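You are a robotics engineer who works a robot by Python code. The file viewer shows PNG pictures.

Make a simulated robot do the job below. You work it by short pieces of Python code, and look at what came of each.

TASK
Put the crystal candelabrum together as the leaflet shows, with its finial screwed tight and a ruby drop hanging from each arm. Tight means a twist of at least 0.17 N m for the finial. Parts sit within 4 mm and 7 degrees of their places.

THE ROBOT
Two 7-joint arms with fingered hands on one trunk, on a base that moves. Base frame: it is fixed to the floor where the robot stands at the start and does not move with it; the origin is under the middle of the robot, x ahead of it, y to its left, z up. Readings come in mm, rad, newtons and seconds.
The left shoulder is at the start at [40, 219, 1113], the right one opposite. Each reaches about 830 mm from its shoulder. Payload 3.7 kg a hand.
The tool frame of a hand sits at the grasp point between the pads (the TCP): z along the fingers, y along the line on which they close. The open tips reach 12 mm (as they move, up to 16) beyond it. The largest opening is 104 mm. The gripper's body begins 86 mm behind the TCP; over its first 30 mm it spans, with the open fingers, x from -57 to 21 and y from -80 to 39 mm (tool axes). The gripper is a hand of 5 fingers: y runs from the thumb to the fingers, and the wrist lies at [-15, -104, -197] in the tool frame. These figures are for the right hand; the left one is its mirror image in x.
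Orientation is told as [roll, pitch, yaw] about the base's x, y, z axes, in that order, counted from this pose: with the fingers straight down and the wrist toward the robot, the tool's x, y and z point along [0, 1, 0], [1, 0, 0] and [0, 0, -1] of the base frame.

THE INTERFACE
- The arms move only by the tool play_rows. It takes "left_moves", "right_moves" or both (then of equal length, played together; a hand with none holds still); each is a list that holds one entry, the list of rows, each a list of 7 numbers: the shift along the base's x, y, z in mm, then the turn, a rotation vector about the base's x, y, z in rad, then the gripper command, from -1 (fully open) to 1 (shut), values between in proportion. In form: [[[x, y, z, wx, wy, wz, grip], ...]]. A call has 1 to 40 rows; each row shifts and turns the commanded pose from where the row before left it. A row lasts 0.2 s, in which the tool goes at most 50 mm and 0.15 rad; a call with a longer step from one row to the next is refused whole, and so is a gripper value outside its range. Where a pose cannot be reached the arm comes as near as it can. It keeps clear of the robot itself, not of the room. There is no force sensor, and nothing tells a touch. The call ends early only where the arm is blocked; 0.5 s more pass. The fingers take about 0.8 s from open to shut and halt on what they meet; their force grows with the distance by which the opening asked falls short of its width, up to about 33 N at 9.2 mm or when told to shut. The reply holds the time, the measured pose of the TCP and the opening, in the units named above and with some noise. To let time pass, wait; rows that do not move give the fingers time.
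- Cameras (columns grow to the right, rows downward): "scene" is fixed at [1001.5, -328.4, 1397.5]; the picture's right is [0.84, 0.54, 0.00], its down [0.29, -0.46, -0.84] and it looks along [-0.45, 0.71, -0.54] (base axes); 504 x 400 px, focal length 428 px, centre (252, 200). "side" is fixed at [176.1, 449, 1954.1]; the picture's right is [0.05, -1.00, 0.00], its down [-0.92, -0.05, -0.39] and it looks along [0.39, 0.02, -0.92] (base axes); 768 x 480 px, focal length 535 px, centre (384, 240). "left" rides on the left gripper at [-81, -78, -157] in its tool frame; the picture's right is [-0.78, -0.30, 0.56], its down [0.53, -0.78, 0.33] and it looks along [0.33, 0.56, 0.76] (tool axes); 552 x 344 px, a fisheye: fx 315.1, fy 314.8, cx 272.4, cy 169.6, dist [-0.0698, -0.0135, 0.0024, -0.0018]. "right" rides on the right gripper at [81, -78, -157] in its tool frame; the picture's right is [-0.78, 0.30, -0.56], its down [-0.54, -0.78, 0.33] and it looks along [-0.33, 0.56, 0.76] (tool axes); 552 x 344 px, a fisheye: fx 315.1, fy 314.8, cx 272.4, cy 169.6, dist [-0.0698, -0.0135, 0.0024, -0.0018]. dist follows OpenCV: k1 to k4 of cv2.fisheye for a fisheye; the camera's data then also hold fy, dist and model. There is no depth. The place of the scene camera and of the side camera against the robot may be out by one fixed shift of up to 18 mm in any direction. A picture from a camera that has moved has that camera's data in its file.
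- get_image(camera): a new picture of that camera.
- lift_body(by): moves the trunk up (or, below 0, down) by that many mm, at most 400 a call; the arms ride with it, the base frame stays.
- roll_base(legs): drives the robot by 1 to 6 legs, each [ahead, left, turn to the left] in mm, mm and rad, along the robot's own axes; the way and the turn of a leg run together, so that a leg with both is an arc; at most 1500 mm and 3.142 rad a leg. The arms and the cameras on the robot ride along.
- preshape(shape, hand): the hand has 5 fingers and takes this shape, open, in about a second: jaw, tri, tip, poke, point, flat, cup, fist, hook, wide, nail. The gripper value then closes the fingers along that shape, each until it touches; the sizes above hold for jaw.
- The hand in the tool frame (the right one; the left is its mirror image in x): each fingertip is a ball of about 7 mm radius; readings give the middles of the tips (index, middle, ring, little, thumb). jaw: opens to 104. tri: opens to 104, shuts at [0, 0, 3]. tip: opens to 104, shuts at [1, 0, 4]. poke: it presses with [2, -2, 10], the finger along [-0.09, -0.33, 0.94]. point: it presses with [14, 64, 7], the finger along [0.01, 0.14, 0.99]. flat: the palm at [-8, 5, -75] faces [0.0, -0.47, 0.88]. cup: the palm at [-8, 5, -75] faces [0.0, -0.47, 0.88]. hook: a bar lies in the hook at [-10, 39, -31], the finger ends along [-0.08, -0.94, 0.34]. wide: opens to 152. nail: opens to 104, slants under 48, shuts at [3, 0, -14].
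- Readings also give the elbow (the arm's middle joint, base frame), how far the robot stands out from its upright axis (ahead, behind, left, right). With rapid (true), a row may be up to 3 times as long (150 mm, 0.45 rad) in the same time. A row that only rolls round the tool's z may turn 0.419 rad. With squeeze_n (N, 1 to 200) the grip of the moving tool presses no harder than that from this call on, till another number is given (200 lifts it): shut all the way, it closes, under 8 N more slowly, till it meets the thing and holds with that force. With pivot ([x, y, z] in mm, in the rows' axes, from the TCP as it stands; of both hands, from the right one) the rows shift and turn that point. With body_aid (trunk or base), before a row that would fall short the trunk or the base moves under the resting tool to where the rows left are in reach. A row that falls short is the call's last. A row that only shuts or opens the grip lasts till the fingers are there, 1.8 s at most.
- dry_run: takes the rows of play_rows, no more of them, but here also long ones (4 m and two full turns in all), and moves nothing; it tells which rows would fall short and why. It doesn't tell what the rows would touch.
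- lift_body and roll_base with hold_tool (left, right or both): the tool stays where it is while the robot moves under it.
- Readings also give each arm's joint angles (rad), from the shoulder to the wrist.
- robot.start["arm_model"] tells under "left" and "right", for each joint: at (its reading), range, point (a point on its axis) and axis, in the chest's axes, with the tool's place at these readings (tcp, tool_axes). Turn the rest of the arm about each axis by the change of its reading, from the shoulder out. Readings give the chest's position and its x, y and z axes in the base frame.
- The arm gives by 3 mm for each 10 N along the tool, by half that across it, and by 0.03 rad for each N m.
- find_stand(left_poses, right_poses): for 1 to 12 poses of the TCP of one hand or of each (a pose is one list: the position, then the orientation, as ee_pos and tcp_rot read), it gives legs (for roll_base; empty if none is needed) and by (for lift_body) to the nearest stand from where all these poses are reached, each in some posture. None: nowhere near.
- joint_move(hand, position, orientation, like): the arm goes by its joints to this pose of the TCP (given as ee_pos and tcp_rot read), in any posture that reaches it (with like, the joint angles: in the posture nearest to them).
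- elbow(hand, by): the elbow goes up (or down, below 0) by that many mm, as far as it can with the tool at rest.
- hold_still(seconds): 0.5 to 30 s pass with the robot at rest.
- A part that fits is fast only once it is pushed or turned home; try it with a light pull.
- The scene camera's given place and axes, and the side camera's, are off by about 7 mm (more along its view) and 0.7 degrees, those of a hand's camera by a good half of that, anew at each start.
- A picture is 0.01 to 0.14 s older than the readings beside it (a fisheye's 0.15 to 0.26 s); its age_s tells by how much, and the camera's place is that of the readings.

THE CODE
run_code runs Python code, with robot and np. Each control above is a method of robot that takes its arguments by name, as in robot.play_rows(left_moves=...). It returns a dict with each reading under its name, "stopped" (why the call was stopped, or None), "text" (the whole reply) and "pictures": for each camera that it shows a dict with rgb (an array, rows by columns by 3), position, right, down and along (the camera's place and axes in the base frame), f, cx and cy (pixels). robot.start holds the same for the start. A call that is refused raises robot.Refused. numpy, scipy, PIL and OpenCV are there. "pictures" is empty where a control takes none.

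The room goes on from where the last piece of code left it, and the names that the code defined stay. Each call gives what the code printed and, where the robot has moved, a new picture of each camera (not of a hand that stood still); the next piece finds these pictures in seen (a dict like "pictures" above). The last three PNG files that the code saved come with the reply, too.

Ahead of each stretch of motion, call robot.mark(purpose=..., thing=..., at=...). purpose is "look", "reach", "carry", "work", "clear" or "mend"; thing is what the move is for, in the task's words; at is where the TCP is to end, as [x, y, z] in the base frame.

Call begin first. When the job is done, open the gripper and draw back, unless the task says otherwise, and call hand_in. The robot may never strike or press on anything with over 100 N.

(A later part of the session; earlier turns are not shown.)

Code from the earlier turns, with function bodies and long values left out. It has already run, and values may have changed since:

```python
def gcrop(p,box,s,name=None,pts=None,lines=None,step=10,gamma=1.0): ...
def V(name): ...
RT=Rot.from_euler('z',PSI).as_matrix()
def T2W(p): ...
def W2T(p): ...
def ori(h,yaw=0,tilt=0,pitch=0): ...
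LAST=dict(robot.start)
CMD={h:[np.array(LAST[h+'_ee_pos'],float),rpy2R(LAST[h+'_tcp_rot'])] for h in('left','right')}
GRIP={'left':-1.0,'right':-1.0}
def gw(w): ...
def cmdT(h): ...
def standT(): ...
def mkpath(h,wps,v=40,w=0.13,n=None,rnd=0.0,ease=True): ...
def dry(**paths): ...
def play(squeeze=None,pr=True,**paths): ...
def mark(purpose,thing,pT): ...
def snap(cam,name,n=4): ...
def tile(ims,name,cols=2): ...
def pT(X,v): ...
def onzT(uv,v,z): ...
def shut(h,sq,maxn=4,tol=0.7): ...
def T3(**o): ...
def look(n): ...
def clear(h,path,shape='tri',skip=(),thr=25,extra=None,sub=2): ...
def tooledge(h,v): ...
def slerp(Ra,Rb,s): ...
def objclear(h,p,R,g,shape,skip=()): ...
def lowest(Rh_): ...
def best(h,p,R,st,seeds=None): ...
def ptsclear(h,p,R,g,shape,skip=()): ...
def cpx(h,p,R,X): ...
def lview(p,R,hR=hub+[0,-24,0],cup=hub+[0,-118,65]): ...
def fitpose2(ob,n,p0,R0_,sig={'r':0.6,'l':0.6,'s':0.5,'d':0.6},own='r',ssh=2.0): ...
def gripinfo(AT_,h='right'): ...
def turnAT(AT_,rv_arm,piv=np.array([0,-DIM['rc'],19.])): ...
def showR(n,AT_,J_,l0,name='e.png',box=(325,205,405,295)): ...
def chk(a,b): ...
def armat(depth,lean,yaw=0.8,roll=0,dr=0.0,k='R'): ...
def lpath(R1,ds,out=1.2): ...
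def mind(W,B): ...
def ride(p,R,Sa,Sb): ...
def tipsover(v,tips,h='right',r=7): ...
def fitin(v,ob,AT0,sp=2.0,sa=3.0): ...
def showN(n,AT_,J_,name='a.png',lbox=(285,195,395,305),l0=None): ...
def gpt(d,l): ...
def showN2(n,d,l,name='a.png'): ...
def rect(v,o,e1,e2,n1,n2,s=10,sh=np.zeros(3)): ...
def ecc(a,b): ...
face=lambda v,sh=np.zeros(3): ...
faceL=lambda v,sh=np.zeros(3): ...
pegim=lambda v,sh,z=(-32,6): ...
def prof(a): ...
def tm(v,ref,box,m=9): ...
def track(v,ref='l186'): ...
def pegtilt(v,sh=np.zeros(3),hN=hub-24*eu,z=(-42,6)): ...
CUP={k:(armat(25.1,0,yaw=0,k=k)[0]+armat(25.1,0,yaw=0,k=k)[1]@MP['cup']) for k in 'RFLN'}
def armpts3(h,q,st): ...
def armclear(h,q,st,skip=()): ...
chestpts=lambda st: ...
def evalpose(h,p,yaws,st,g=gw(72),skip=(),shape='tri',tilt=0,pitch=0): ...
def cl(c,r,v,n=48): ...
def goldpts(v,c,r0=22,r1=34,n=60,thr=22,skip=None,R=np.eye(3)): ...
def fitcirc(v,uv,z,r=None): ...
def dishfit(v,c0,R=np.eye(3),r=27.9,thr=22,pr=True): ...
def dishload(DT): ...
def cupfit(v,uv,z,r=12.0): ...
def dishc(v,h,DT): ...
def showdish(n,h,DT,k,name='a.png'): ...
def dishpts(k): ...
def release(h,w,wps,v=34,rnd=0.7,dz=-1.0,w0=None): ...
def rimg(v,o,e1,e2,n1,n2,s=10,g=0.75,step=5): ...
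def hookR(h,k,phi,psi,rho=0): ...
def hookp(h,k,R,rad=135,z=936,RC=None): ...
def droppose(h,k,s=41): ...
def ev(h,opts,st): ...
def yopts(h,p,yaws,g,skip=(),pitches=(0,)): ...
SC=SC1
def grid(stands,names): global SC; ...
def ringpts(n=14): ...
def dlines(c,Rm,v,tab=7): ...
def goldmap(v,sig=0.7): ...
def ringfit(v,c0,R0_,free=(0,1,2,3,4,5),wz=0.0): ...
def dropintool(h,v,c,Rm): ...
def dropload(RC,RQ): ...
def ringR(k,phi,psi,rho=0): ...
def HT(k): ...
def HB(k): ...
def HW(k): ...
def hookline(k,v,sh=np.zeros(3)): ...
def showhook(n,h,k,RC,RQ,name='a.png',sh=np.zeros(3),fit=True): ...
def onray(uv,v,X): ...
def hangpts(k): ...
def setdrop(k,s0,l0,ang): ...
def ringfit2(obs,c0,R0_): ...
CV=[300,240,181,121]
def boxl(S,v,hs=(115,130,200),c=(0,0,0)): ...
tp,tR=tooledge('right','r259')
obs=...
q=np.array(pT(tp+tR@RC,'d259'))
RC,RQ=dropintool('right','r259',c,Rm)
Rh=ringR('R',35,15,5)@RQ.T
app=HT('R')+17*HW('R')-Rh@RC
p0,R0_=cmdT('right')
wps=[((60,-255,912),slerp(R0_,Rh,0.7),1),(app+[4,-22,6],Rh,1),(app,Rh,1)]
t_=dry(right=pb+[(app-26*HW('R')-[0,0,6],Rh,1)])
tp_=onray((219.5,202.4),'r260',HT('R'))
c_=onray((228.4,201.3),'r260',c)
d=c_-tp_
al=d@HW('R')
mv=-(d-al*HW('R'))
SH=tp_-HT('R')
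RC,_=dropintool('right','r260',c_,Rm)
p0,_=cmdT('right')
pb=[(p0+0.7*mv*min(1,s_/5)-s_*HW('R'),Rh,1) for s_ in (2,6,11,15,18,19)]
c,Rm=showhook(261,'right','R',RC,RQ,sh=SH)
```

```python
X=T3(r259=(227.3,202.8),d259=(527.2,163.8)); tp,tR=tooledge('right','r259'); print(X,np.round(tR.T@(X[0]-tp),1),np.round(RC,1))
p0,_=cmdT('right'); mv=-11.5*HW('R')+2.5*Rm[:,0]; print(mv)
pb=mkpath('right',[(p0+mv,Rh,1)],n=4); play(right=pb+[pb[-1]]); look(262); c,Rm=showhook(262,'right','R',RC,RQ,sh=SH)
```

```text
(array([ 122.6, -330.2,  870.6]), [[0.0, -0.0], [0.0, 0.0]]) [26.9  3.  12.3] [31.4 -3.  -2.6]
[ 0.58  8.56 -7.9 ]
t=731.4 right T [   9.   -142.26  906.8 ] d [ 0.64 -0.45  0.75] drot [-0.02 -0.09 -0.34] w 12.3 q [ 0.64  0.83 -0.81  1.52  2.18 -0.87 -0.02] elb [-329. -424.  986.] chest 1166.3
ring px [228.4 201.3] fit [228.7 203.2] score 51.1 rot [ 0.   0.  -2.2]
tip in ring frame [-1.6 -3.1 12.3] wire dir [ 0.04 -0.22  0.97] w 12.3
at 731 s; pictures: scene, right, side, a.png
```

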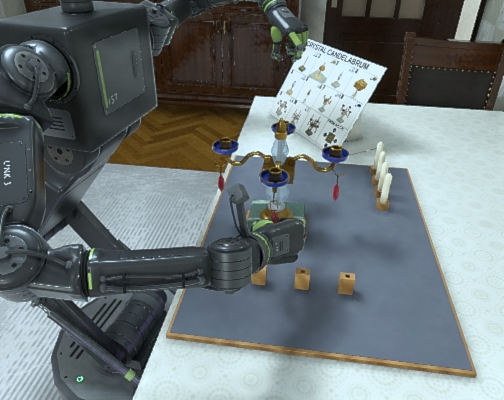

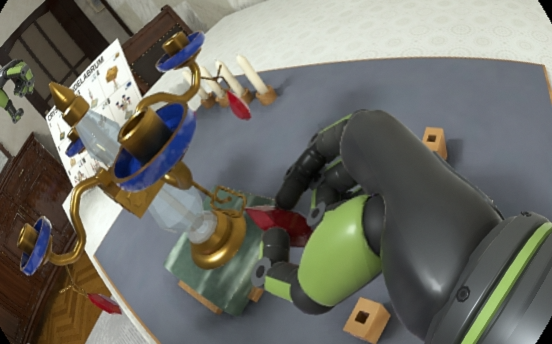

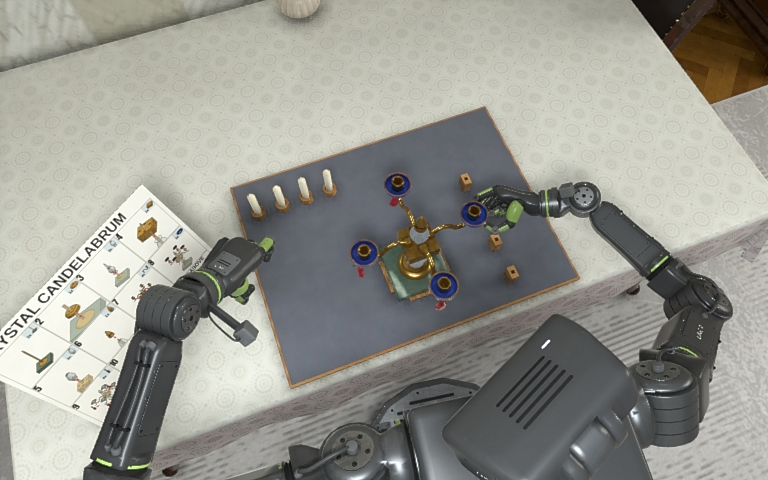

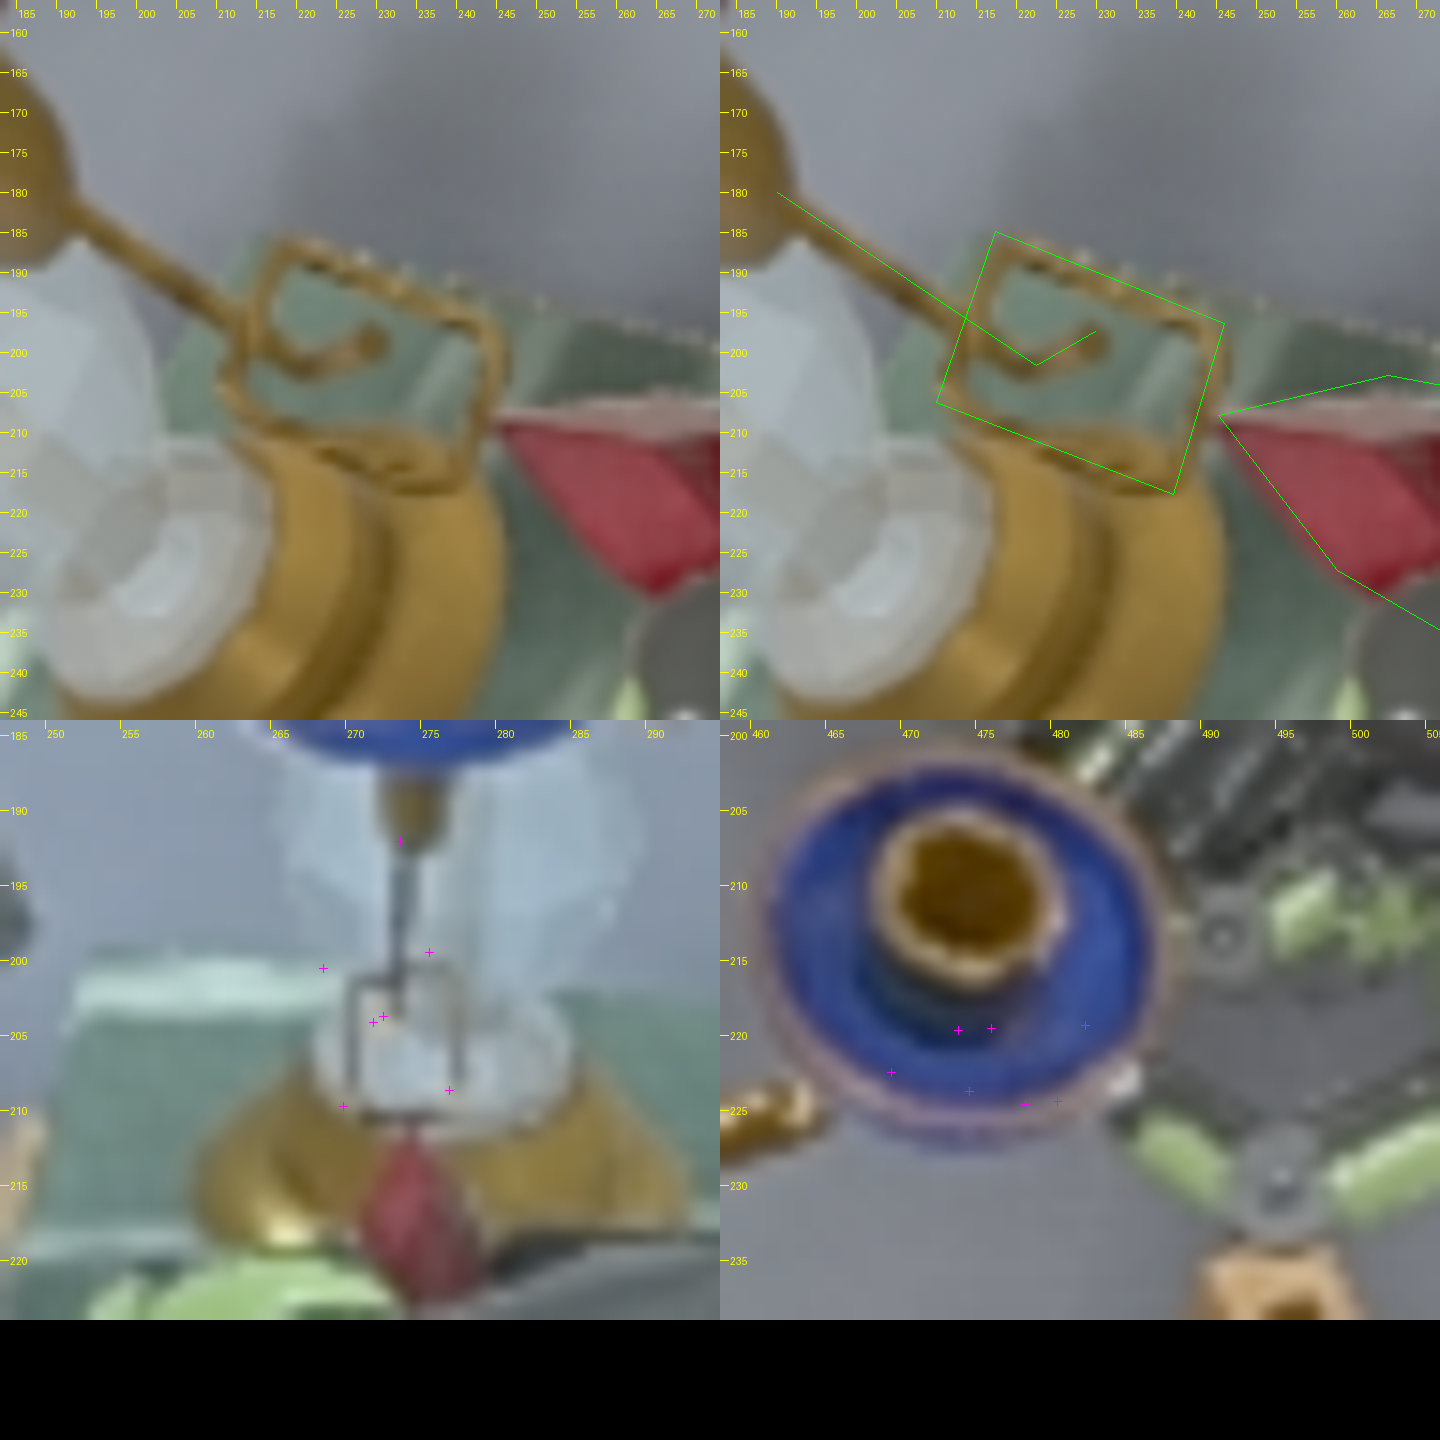

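```python
p0,_=cmdT('right'); p1=p0+2.0*Rm[:,0]-1.0*HW('R'); g=gw(42)
back=p1-55*Rh[:,2]; pk=np.array([-90,-360,1000.]); Rk=ori('right',25,15,5); print(best('right',pk,Rk,standT(),seeds=[LAST['right_joint angles']]))
sv=(CMD['right'][0].copy(),CMD['right'][1].copy()); CMD['right']=[T2W(p1),RT@Rh]; GRIP['right']=g
pb=mkpath('right',[(back,None,None),(pk,Rk,None)],v=36,rnd=0.8); clear('right',pb,thr=45)
CMD['right']=list(sv); GRIP['right']=1
t_=dry(right=[(p1,Rh,1)]+pb); print(t_[:100])
if 'every row' in t_:
    play(right=[(p1,Rh,1)]); mark('clear','fourth ruby drop',pk); play(right=[(p1,Rh,g)]+pb); look(263)
    ims=[]
    for w_ in ('s263','r263','l263'):
        q=np.array(pT(HB('R')-[0,0,25],w_)); s_=30 if w_[0]!='r' else 50; ims.append(gcrop(V(w_),(int(q[0])-s_,int(q[1])-s_,int(q[0])+s_,int(q[1])+s_),300/s_,gamma=0.7))
    tile(ims,'a.png',3)
```

```text
[(0.63, array([ 0.71,  1.57, -0.65,  1.89,  2.05, -1.  , -0.32]))]
right 11 rows; close: {'stand3': (41.8, 'folded', 1), 'armR': (30.7, 'index', 1)}
every row is in reach
right fingertips at the last pose, as now bent (base frame): [[696.0, 51.0, 10
t=731.9 right T [   8.42 -143.75  904.7 ] d [-0.4  -1.74  0.79] drot [-0.02 -0.09 -0.34] w 12.3 q [ 0.64  0.83 -0.81  1.52  2.18 -0.87 -0.02] elb [-325. -422.  987.] chest 1166.3
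t=736.4 right T [ -90.3 -360.1  999.2] d [-0.3 -0.1 -0.8] drot [ 0.06  0.04 -0.26] w 42.2 q [ 0.68  1.56 -0.64  1.88  2.06 -0.98 -0.34] elb [-462. -494. 1159.] chest 1165.0
at 738 s; pictures: scene, right, side, a.png
```

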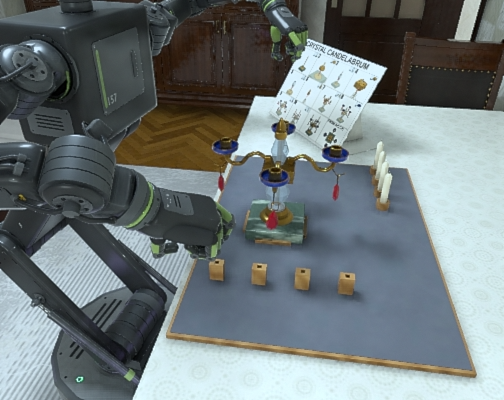

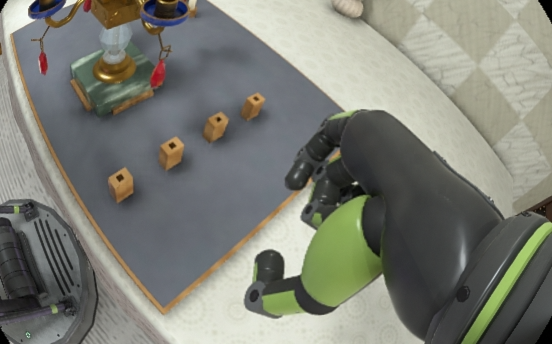

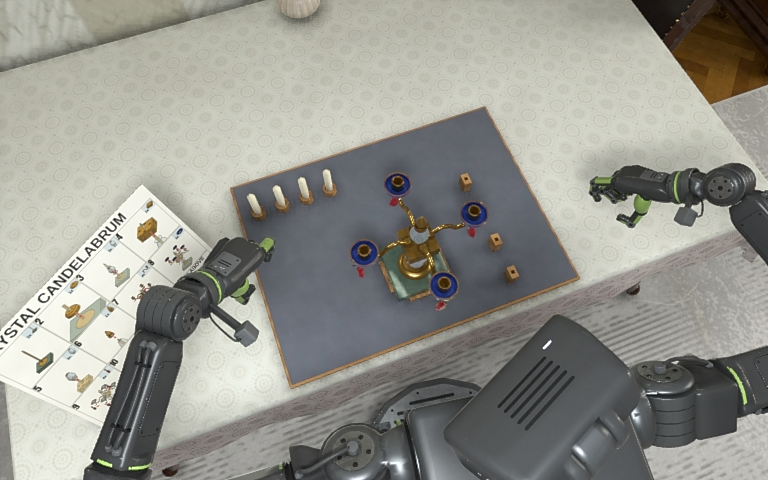

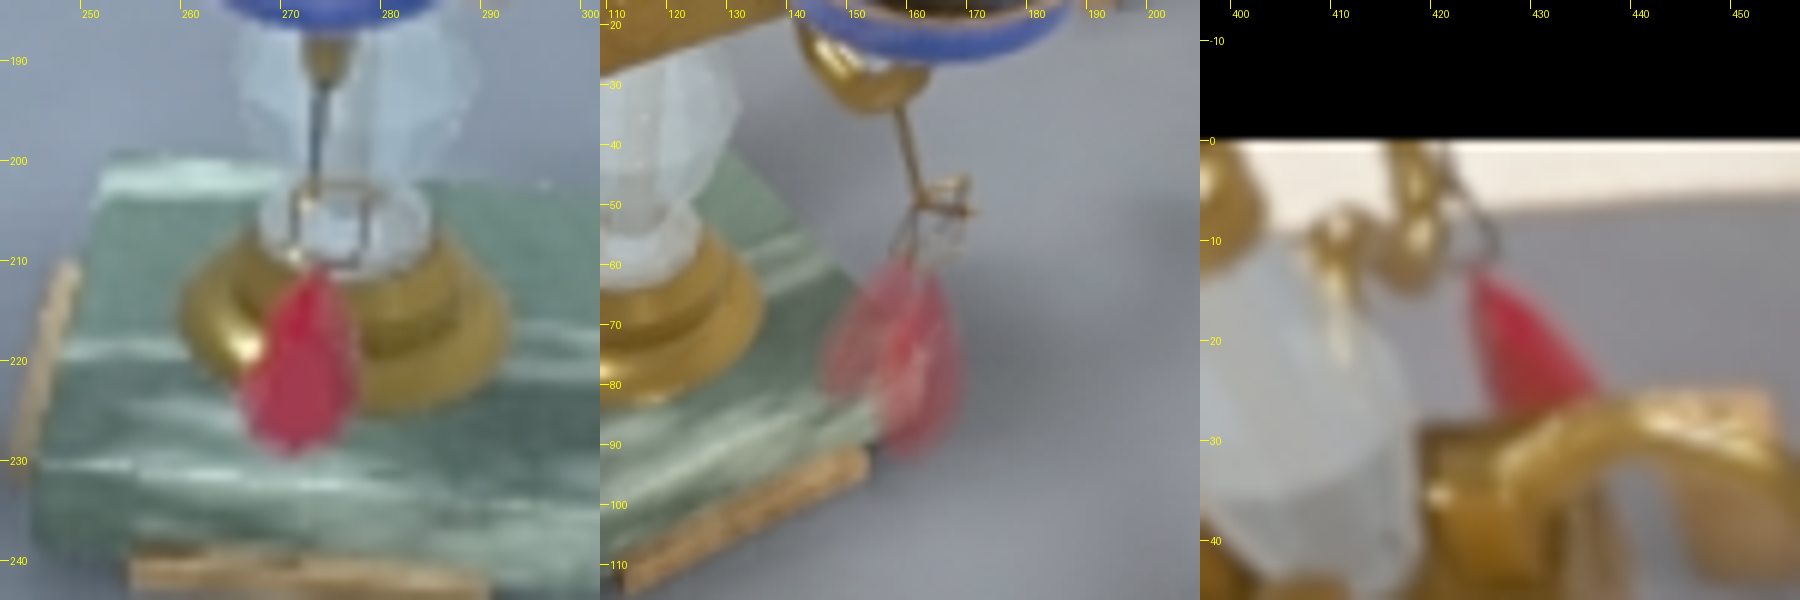

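```python
SC['dropR']=hangpts('R')
def vrect(v,xy,z0=785,z1=905,s=6,hw=24):
    C=W2T(V(v)['position']); d=np.r_[np.array(xy)-C[:2],0]; d/=np.linalg.norm(d); e1=np.cross(d,[0,0,1])
    return rimg(v,[*xy,0],e1,[0,0,-1],(-hw,hw),(-z1,-z0),s=s,step=10),np.round(e1,2)
ims=[]
for v,i in (('l226',1),('l227',1),('r255',3),('r255',2),('l245',0),('l245',1),('l245',2),('l240',1),('l240',2),('l240',3)):
    im,e1=vrect(v,(261,CV[i])); ims.append(im); print(v,i,e1,np.round(W2T(V(v)['position'])))
tile(ims,'a.png',5)
```

```text
l226 1 [-0.99 -0.14  0.  ] [250. 315. 994.]
l227 1 [-0.99 -0.17  0.  ] [248. 316. 957.]
r255 3 [ 0.52 -0.85  0.  ] [215.  93. 984.]
r255 2 [ 0.89 -0.46  0.  ] [215.  93. 984.]
l245 0 [ 0.2  -0.98  0.  ] [-140.  217.  984.]
l245 1 [ 0.06 -1.    0.  ] [-140.  217.  984.]
l245 2 [-0.09 -1.    0.  ] [-140.  217.  984.]
l240 1 [-0.27 -0.96  0.  ] [  17.  309. 1049.]
l240 2 [-0.47 -0.89  0.  ] [  17.  309. 1049.]
l240 3 [-0.61 -0.79  0.  ] [  17.  309. 1049.]
at 738 s; pictures: a.png
```

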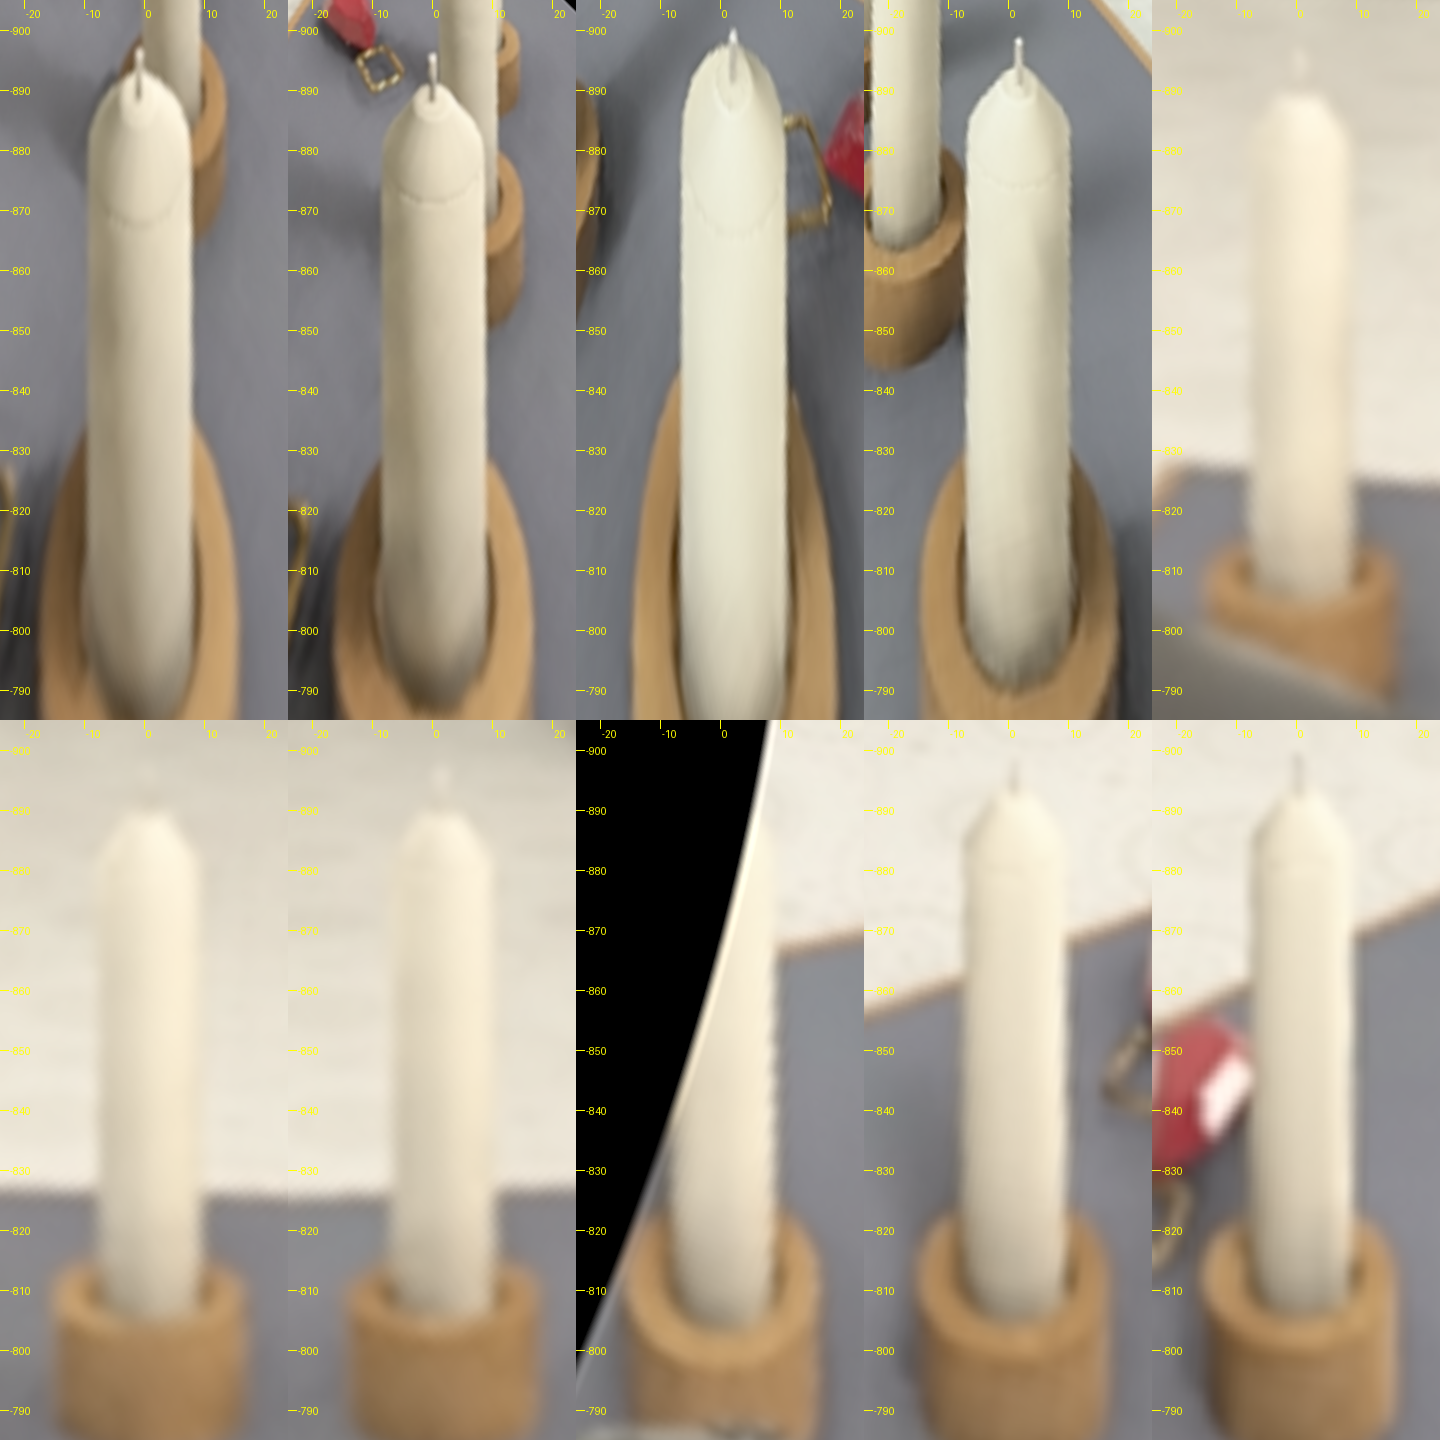

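```python
ims=[]
for v,k in (('l219','F'),('l225','L'),('r211','N')):
    ims.append(rimg(v,CUP[k]*[1,1,0]+[0,0,1002.5],[1,0,0],[0,-1,0],(-18,18),(-18,18),s=16,g=0.6,step=2))
for v,k in (('l242','L'),('l251','N'),('r262','R')):
    ims.append(rimg(v,CUP[k]*[1,1,0]+[0,0,1002.5],[1,0,0],[0,-1,0],(-18,18),(-18,18),s=16,g=0.6,step=2))
tile(ims,'a.png',3)
```

```text
at 738 s; pictures: a.png
```

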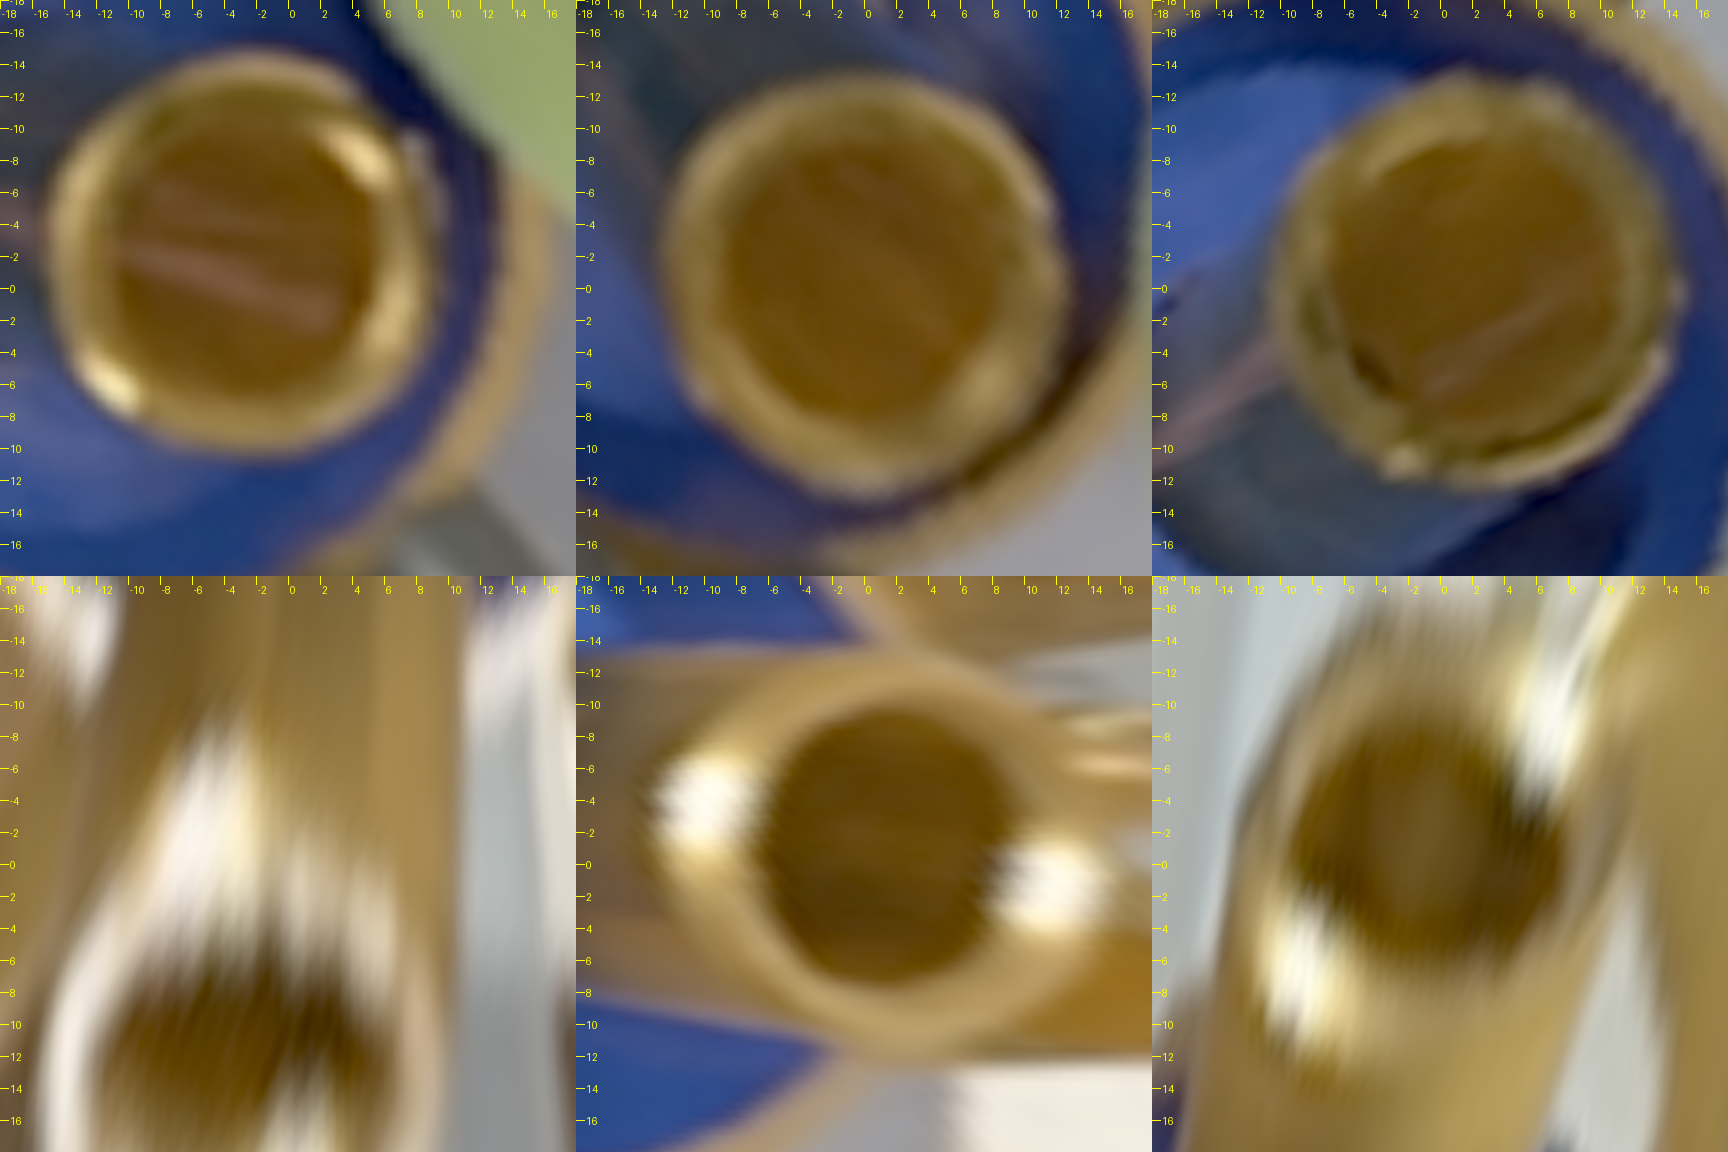

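```python
CAN={0:(261.3,299.2),1:(261.5,239.5),2:(261.7,180.0),3:(262,120)}
st=standT()
for k in 'RFNL':
    print(k,[(y,best('left',np.r_[CUP[k][:2],1070],ori('left',y),st,seeds=[LAST['left_joint angles']])[0][0]) for y in (-100,-80,-60,-40,-20)])
for i in (0,3): print(i,[(y,best('left',np.r_[CAN[i],863],ori('left',y),st,seeds=[LAST['left_joint angles']])[0][0],objclear('left',np.r_[CAN[i],863],ori('left',y),gw(42),'tri',skip=tuple('candle%d'%j for j in range(i+1)))) for y in (-60,-45,-30,-15)])
mark('reach','first candle',np.r_[CAN[0],863])
r=robot.preshape(shape='tri',hand='left'); LAST.update(r); GRIP['left']=-1
Rd=ori('left',-35); pre=np.r_[CAN[0],918]
pb=mkpath('left',[(pre+[-25,2,55],Rd,gw(44)),(pre,Rd,gw(42))],v=38,rnd=1.0); clear('left',pb,thr=45); t_=dry(left=pb+[(pre-[0,0,56],Rd,gw(42))]); print(t_[:100])
```

```text
R [(-100, 0.58), (-80, 0.63), (-60, 0.64), (-40, 0.54), (-20, 0.39)]
F [(-100, 0.42), (-80, 0.57), (-60, 0.63), (-40, 0.6), (-20, 0.47)]
N [(-100, 0.41), (-80, 0.29), (-60, 0.2), (-40, 0.16), (-20, 0.18)]
L [(-100, 0.46), (-80, 0.57), (-60, 0.45), (-40, 0.34), (-20, 0.29)]
0 [(-60, 0.1, (9.7, 'index', 'candle1')), (-45, 0.66, (17.0, 'index', 'candle1')), (-30, 0.89, (25.9, 'index', 'candle1')), (-15, 1.01, (34.9, 'index', 'candle1'))]
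3 [(-60, 0.53, (104.9, 'cam', 'dishF')), (-45, 0.8, (77.2, 'cam', 'dishF')), (-30, 0.83, (53.3, 'cam', 'dishF')), (-15, 0.83, (37.8, 'cam', 'dishF'))]
left 11 rows; close: {'candle0': (23.7, 'thumb', 11), 'candle1': (34.7, 'index', 11)}
every row is in reach
left fingertips at the last pose, as now bent (base frame): [[789.0, 769.0, 85
at 740 s; pictures: scene, left, side
```

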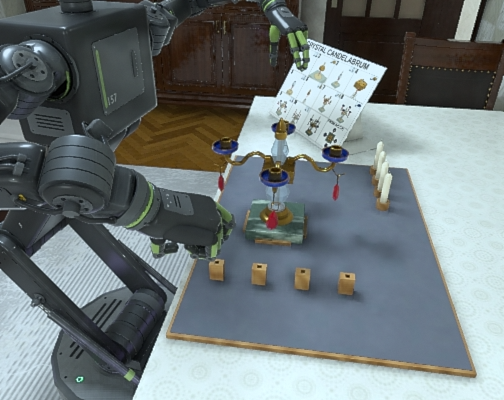

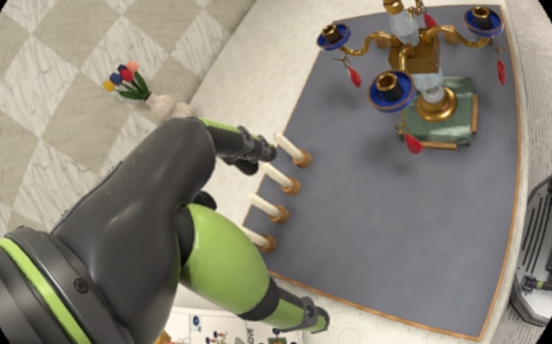

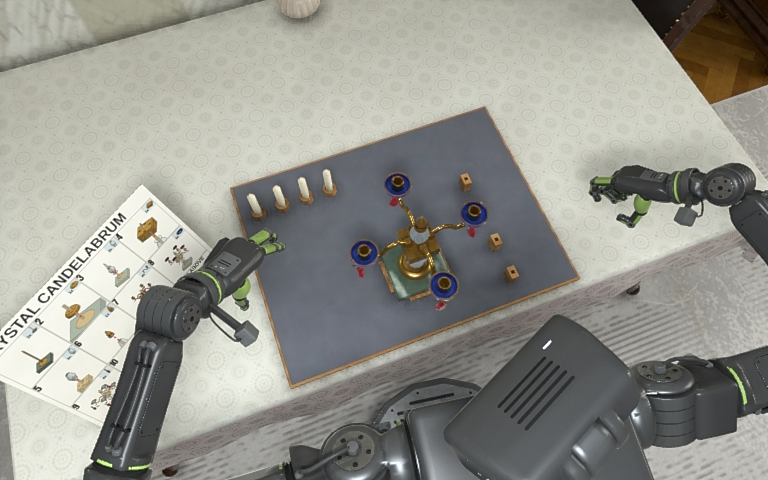

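```python
def canlines(b,ax,v,L=100):
    ax=np.array(ax,float); e1=np.cross(ax,[0,1,0]); e1/=np.linalg.norm(e1); e2=np.cross(ax,e1); t=np.linspace(0,2*np.pi,40)
    C=W2T(V(v)['position']); s_=np.cross(ax,b-C); s_/=np.linalg.norm(s_)
    ring=lambda h,r:np.array(pT(b+h*ax+r*(np.cos(t)[:,None]*e1+np.sin(t)[:,None]*e2),v))
    return [ring(0,8.5),ring(L-8,8.5),ring(L,3),np.array(pT(np.array([b+L*ax,b+(L+7)*ax]),v))]+[np.array(pT(b+sg*8.5*s_+np.linspace(0,L-8,10)[:,None]*ax,v)) for sg in (1,-1)]
play(left=pb+[pb[-1]]); look(264); v='l264'
b=np.r_[CAN[0],789.5]; q=np.array(pT(b+[0,0,60],v)); box=(int(q[0])-50,int(q[1])-45,int(q[0])+60,int(q[1])+45)
tile([gcrop(V(v),box,7,gamma=1.0,step=5),gcrop(V(v),box,7,gamma=1.0,step=5,lines=canlines(b,[0,0,1],v)+[cl(b+[0,0,20],16.5,v)])],'a.png',2); print(np.round(tooledge('left',v)[0],2),armclear('left',np.array(LAST['left_joint angles']),standT()))
```

```text
t=744.4 left T [261.02 302.28 916.8 ] d [-0.28  3.08 -1.2 ] drot [ 0.01 -0.08 -0.2 ] w 42.8 q [ 1.18  0.76 -0.9   0.95  1.37 -1.1  -0.44] elb [-107.  422. 1080.] chest 1165.9
[260.6  302.18 916.24] ((83, 'leaflet'), [-108.0, 421.0, 1078.0])
at 744 s; pictures: scene, right, left, side, a.png
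```

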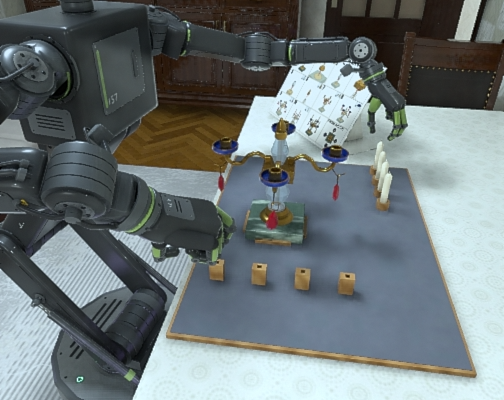

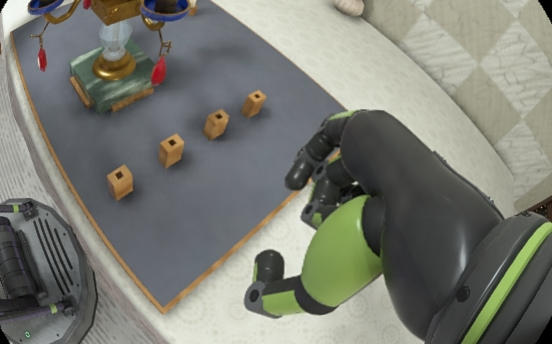

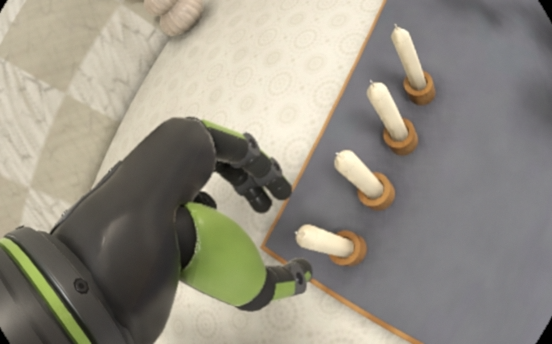

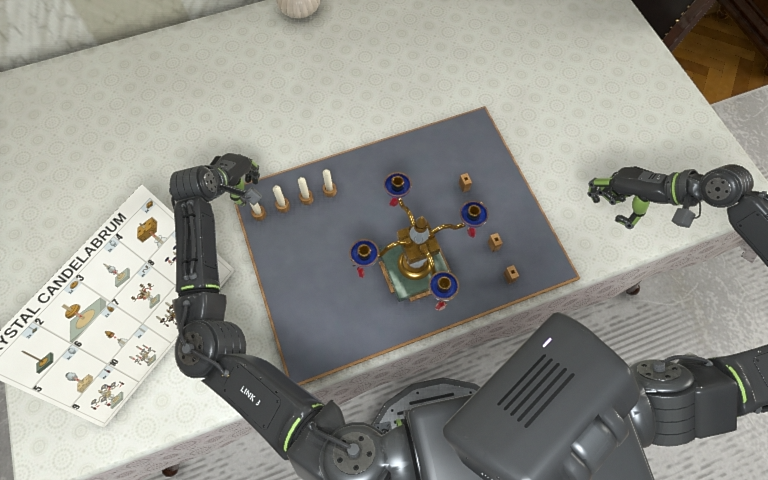

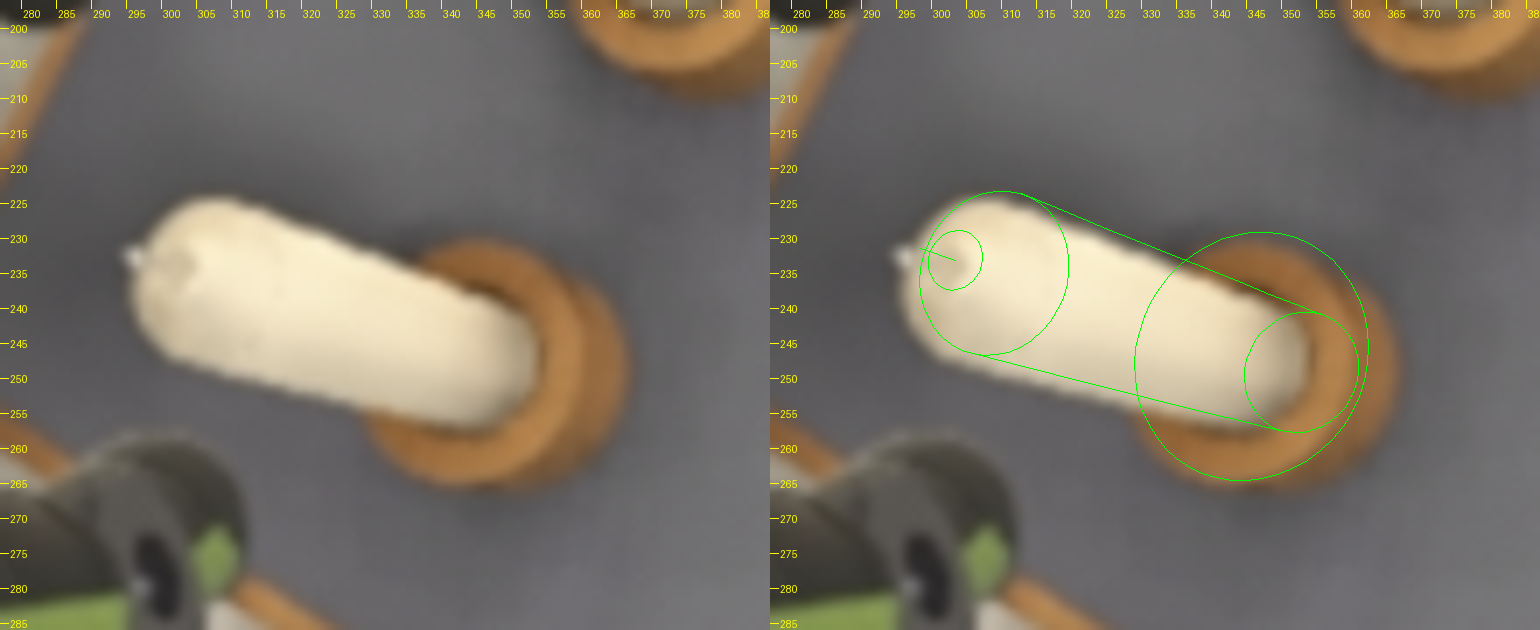

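```python
top=onzT((301,234.2),'l264',889.5); print(np.round(top,1))
off=cmdT('left')[0]-tooledge('left','l264')[0]; print(off)
tg=np.r_[top[:2],863]-Rd@np.array([-0.4,1.3,0])+[off[0],off[1],1.0]; print(tg)
pb=mkpath('left',[(tg,Rd,gw(40))],v=20); play(left=pb+[pb[-1]]); snap('left','l265'); v='l265'
tp,tR=tooledge('left',v); b=np.r_[(tp+tR@[-0.4,1.3,0])[:2],789.5]; box=(240,180,360,290)
tile([gcrop(V(v),box,6,gamma=1.0,step=5),gcrop(V(v),box,6,gamma=1.0,step=5,lines=canlines(b,[0,0,1],v))],'a.png',2); print(np.round(tp,2),LAST['left_fingertips'])
```

```text
[262.7 300.7 889.5]
[ 0.7  -2.98  1.76]
[262.53 298.76 864.  ]
t=745.8 left T [263.79 298.48 864.  ] d [ 1.27 -0.28  0.  ] drot [ 0.01 -0.08 -0.2 ] w 40.8 q [ 1.1   0.71 -0.89  0.87  1.37 -1.01 -0.51] elb [-110.  410. 1059.] chest 1165.9
[261.2  299.77 863.15] [[-8.4, 26.4, 4.0], [9.5, 26.3, 3.7], [24.6, -7.6, -54.5], [36.5, -8.1, -60.6], [0.5, -28.1, 2.6]]
at 746 s; pictures: scene, left, side, a.png
```

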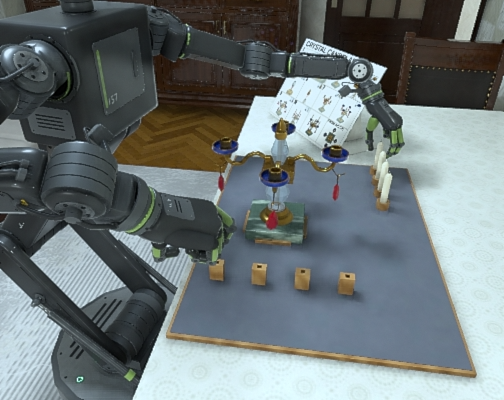

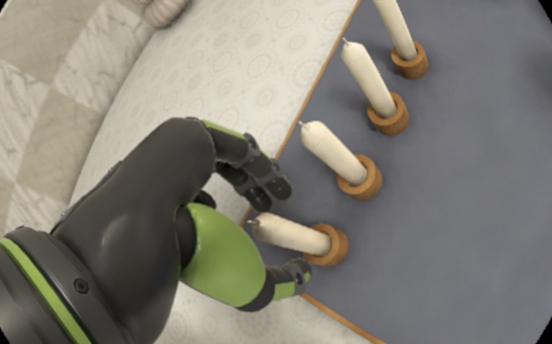

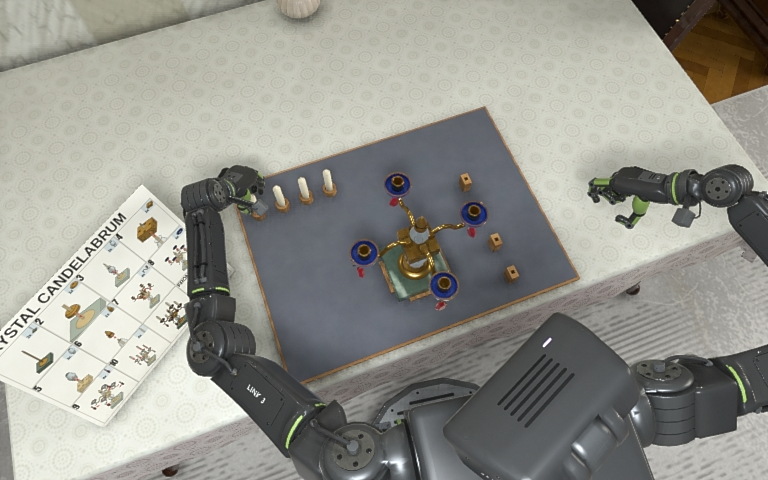

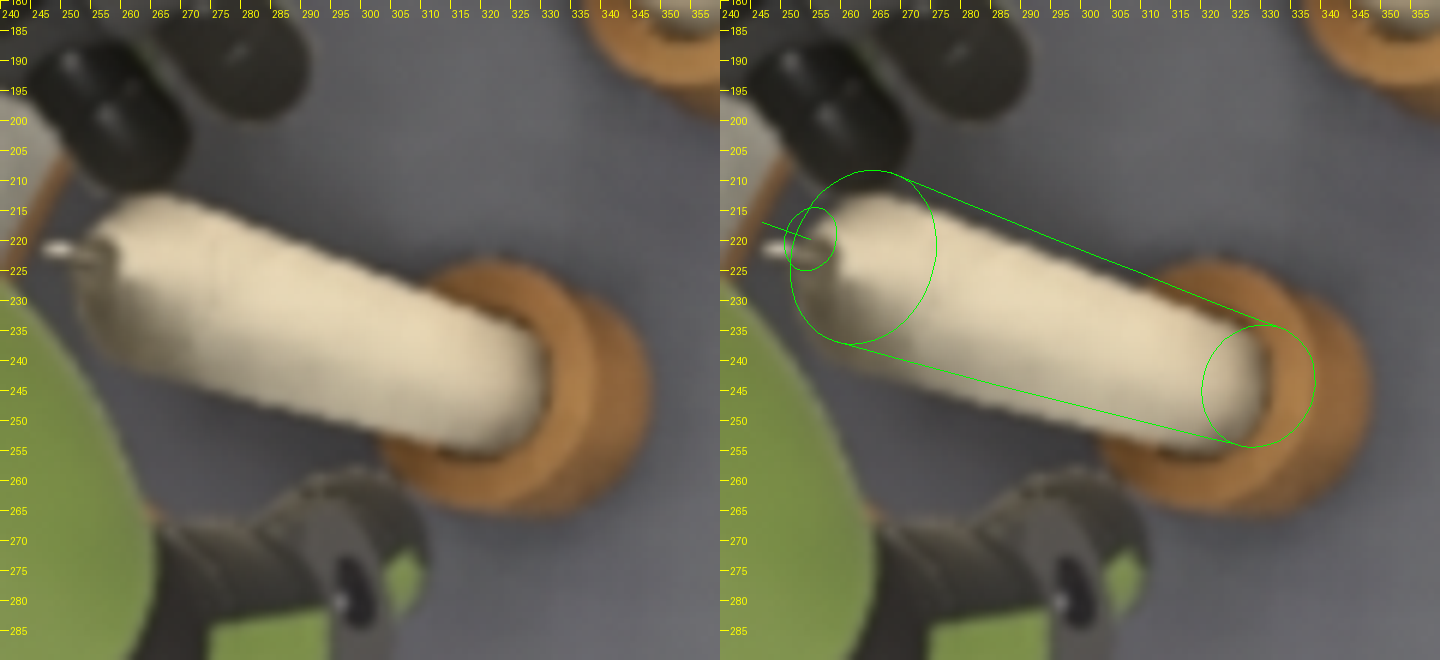

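```python
top=onzT((255.5,223.7),'l265',889.5); d=np.r_[top[:2]-b[:2],0]; print(np.round(d,2),np.round(tR.T@d,2))
p0,_=cmdT('left'); tg=p0+0.85*d; play(left=[(tg,Rd,gw(36))]); shut('left',7,maxn=4); snap('left','l266')
mark('carry','first candle',np.r_[CUP['R'][:2],1055])
pb=mkpath('left',[(tg+[0,0,40],Rd,1)],v=12); play(left=pb+[pb[-1]]); look(267); print(LAST['left_fingertips'])
ims=[]
for v in ('l266','l267'):
    tp,tR=tooledge('left',v); b=tp+tR@[-0.4,1.3,73.7]; ims.append(gcrop(V(v),box,6,gamma=1.0,step=5,lines=canlines(b,[0,0,1],v)))
q=np.array(pT(tg,'s267')); ims.append(gcrop(V('s267'),(int(q[0])-25,int(q[1])-30,int(q[0])+25,int(q[1])+30),11,gamma=1.0,step=5,lines=canlines(b,[0,0,1],'s267')))
q=np.array(pT(tg,'d267')); ims.append(gcrop(V('d267'),(int(q[0])-25,int(q[1])-25,int(q[0])+25,int(q[1])+30),11,gamma=1.0,step=5,lines=canlines(b,[0,0,1],'d267')))
tile(ims,'a.png',2)
```

```text
[-1.53  1.67  0.  ] [ 0.48 -2.21 -0.  ]
t=747.2 left T [259.5  301.11 864.5 ] d [-1.73  0.93  0.5 ] drot [ 0.01 -0.08 -0.09] w 35.7 q [ 1.09  0.72 -0.89  0.89  1.37 -1.01 -0.5 ] elb [-112.  413. 1056.] chest 1165.9
widths [11.3, 9.0, 9.0] [[-9.0, 9.9, 3.6], [8.7, 10.0, 4.3], [24.8, -6.0, -63.5], [36.1, -5.9, -68.2], [-0.6, -14.0, 2.5]]
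t=749.7 left T [259.45 301.24 864.3 ] d [-1.78  1.06  0.3 ] drot [ 0.11 -0.15 -0.2 ] w 9.0 q [ 1.09  0.72 -0.89  0.89  1.37 -1.01 -0.5 ] elb [-112.  413. 1056.] chest 1165.9
t=751.2 left T [261.24 299.87 905.1 ] d [ 0.01 -0.31  1.1 ] drot [ 0.11 -0.15 -0.2 ] w 9.0 q [ 1.15  0.74 -0.88  0.93  1.36 -1.09 -0.45] elb [-102.  418. 1070.] chest 1165.9
[[-9.0, 9.9, 3.6], [8.7, 10.0, 4.3], [24.8, -5.3, -65.1], [37.2, -5.4, -71.7], [-0.6, -14.0, 2.5]]
at 751 s; pictures: scene, left, side, a.png
```

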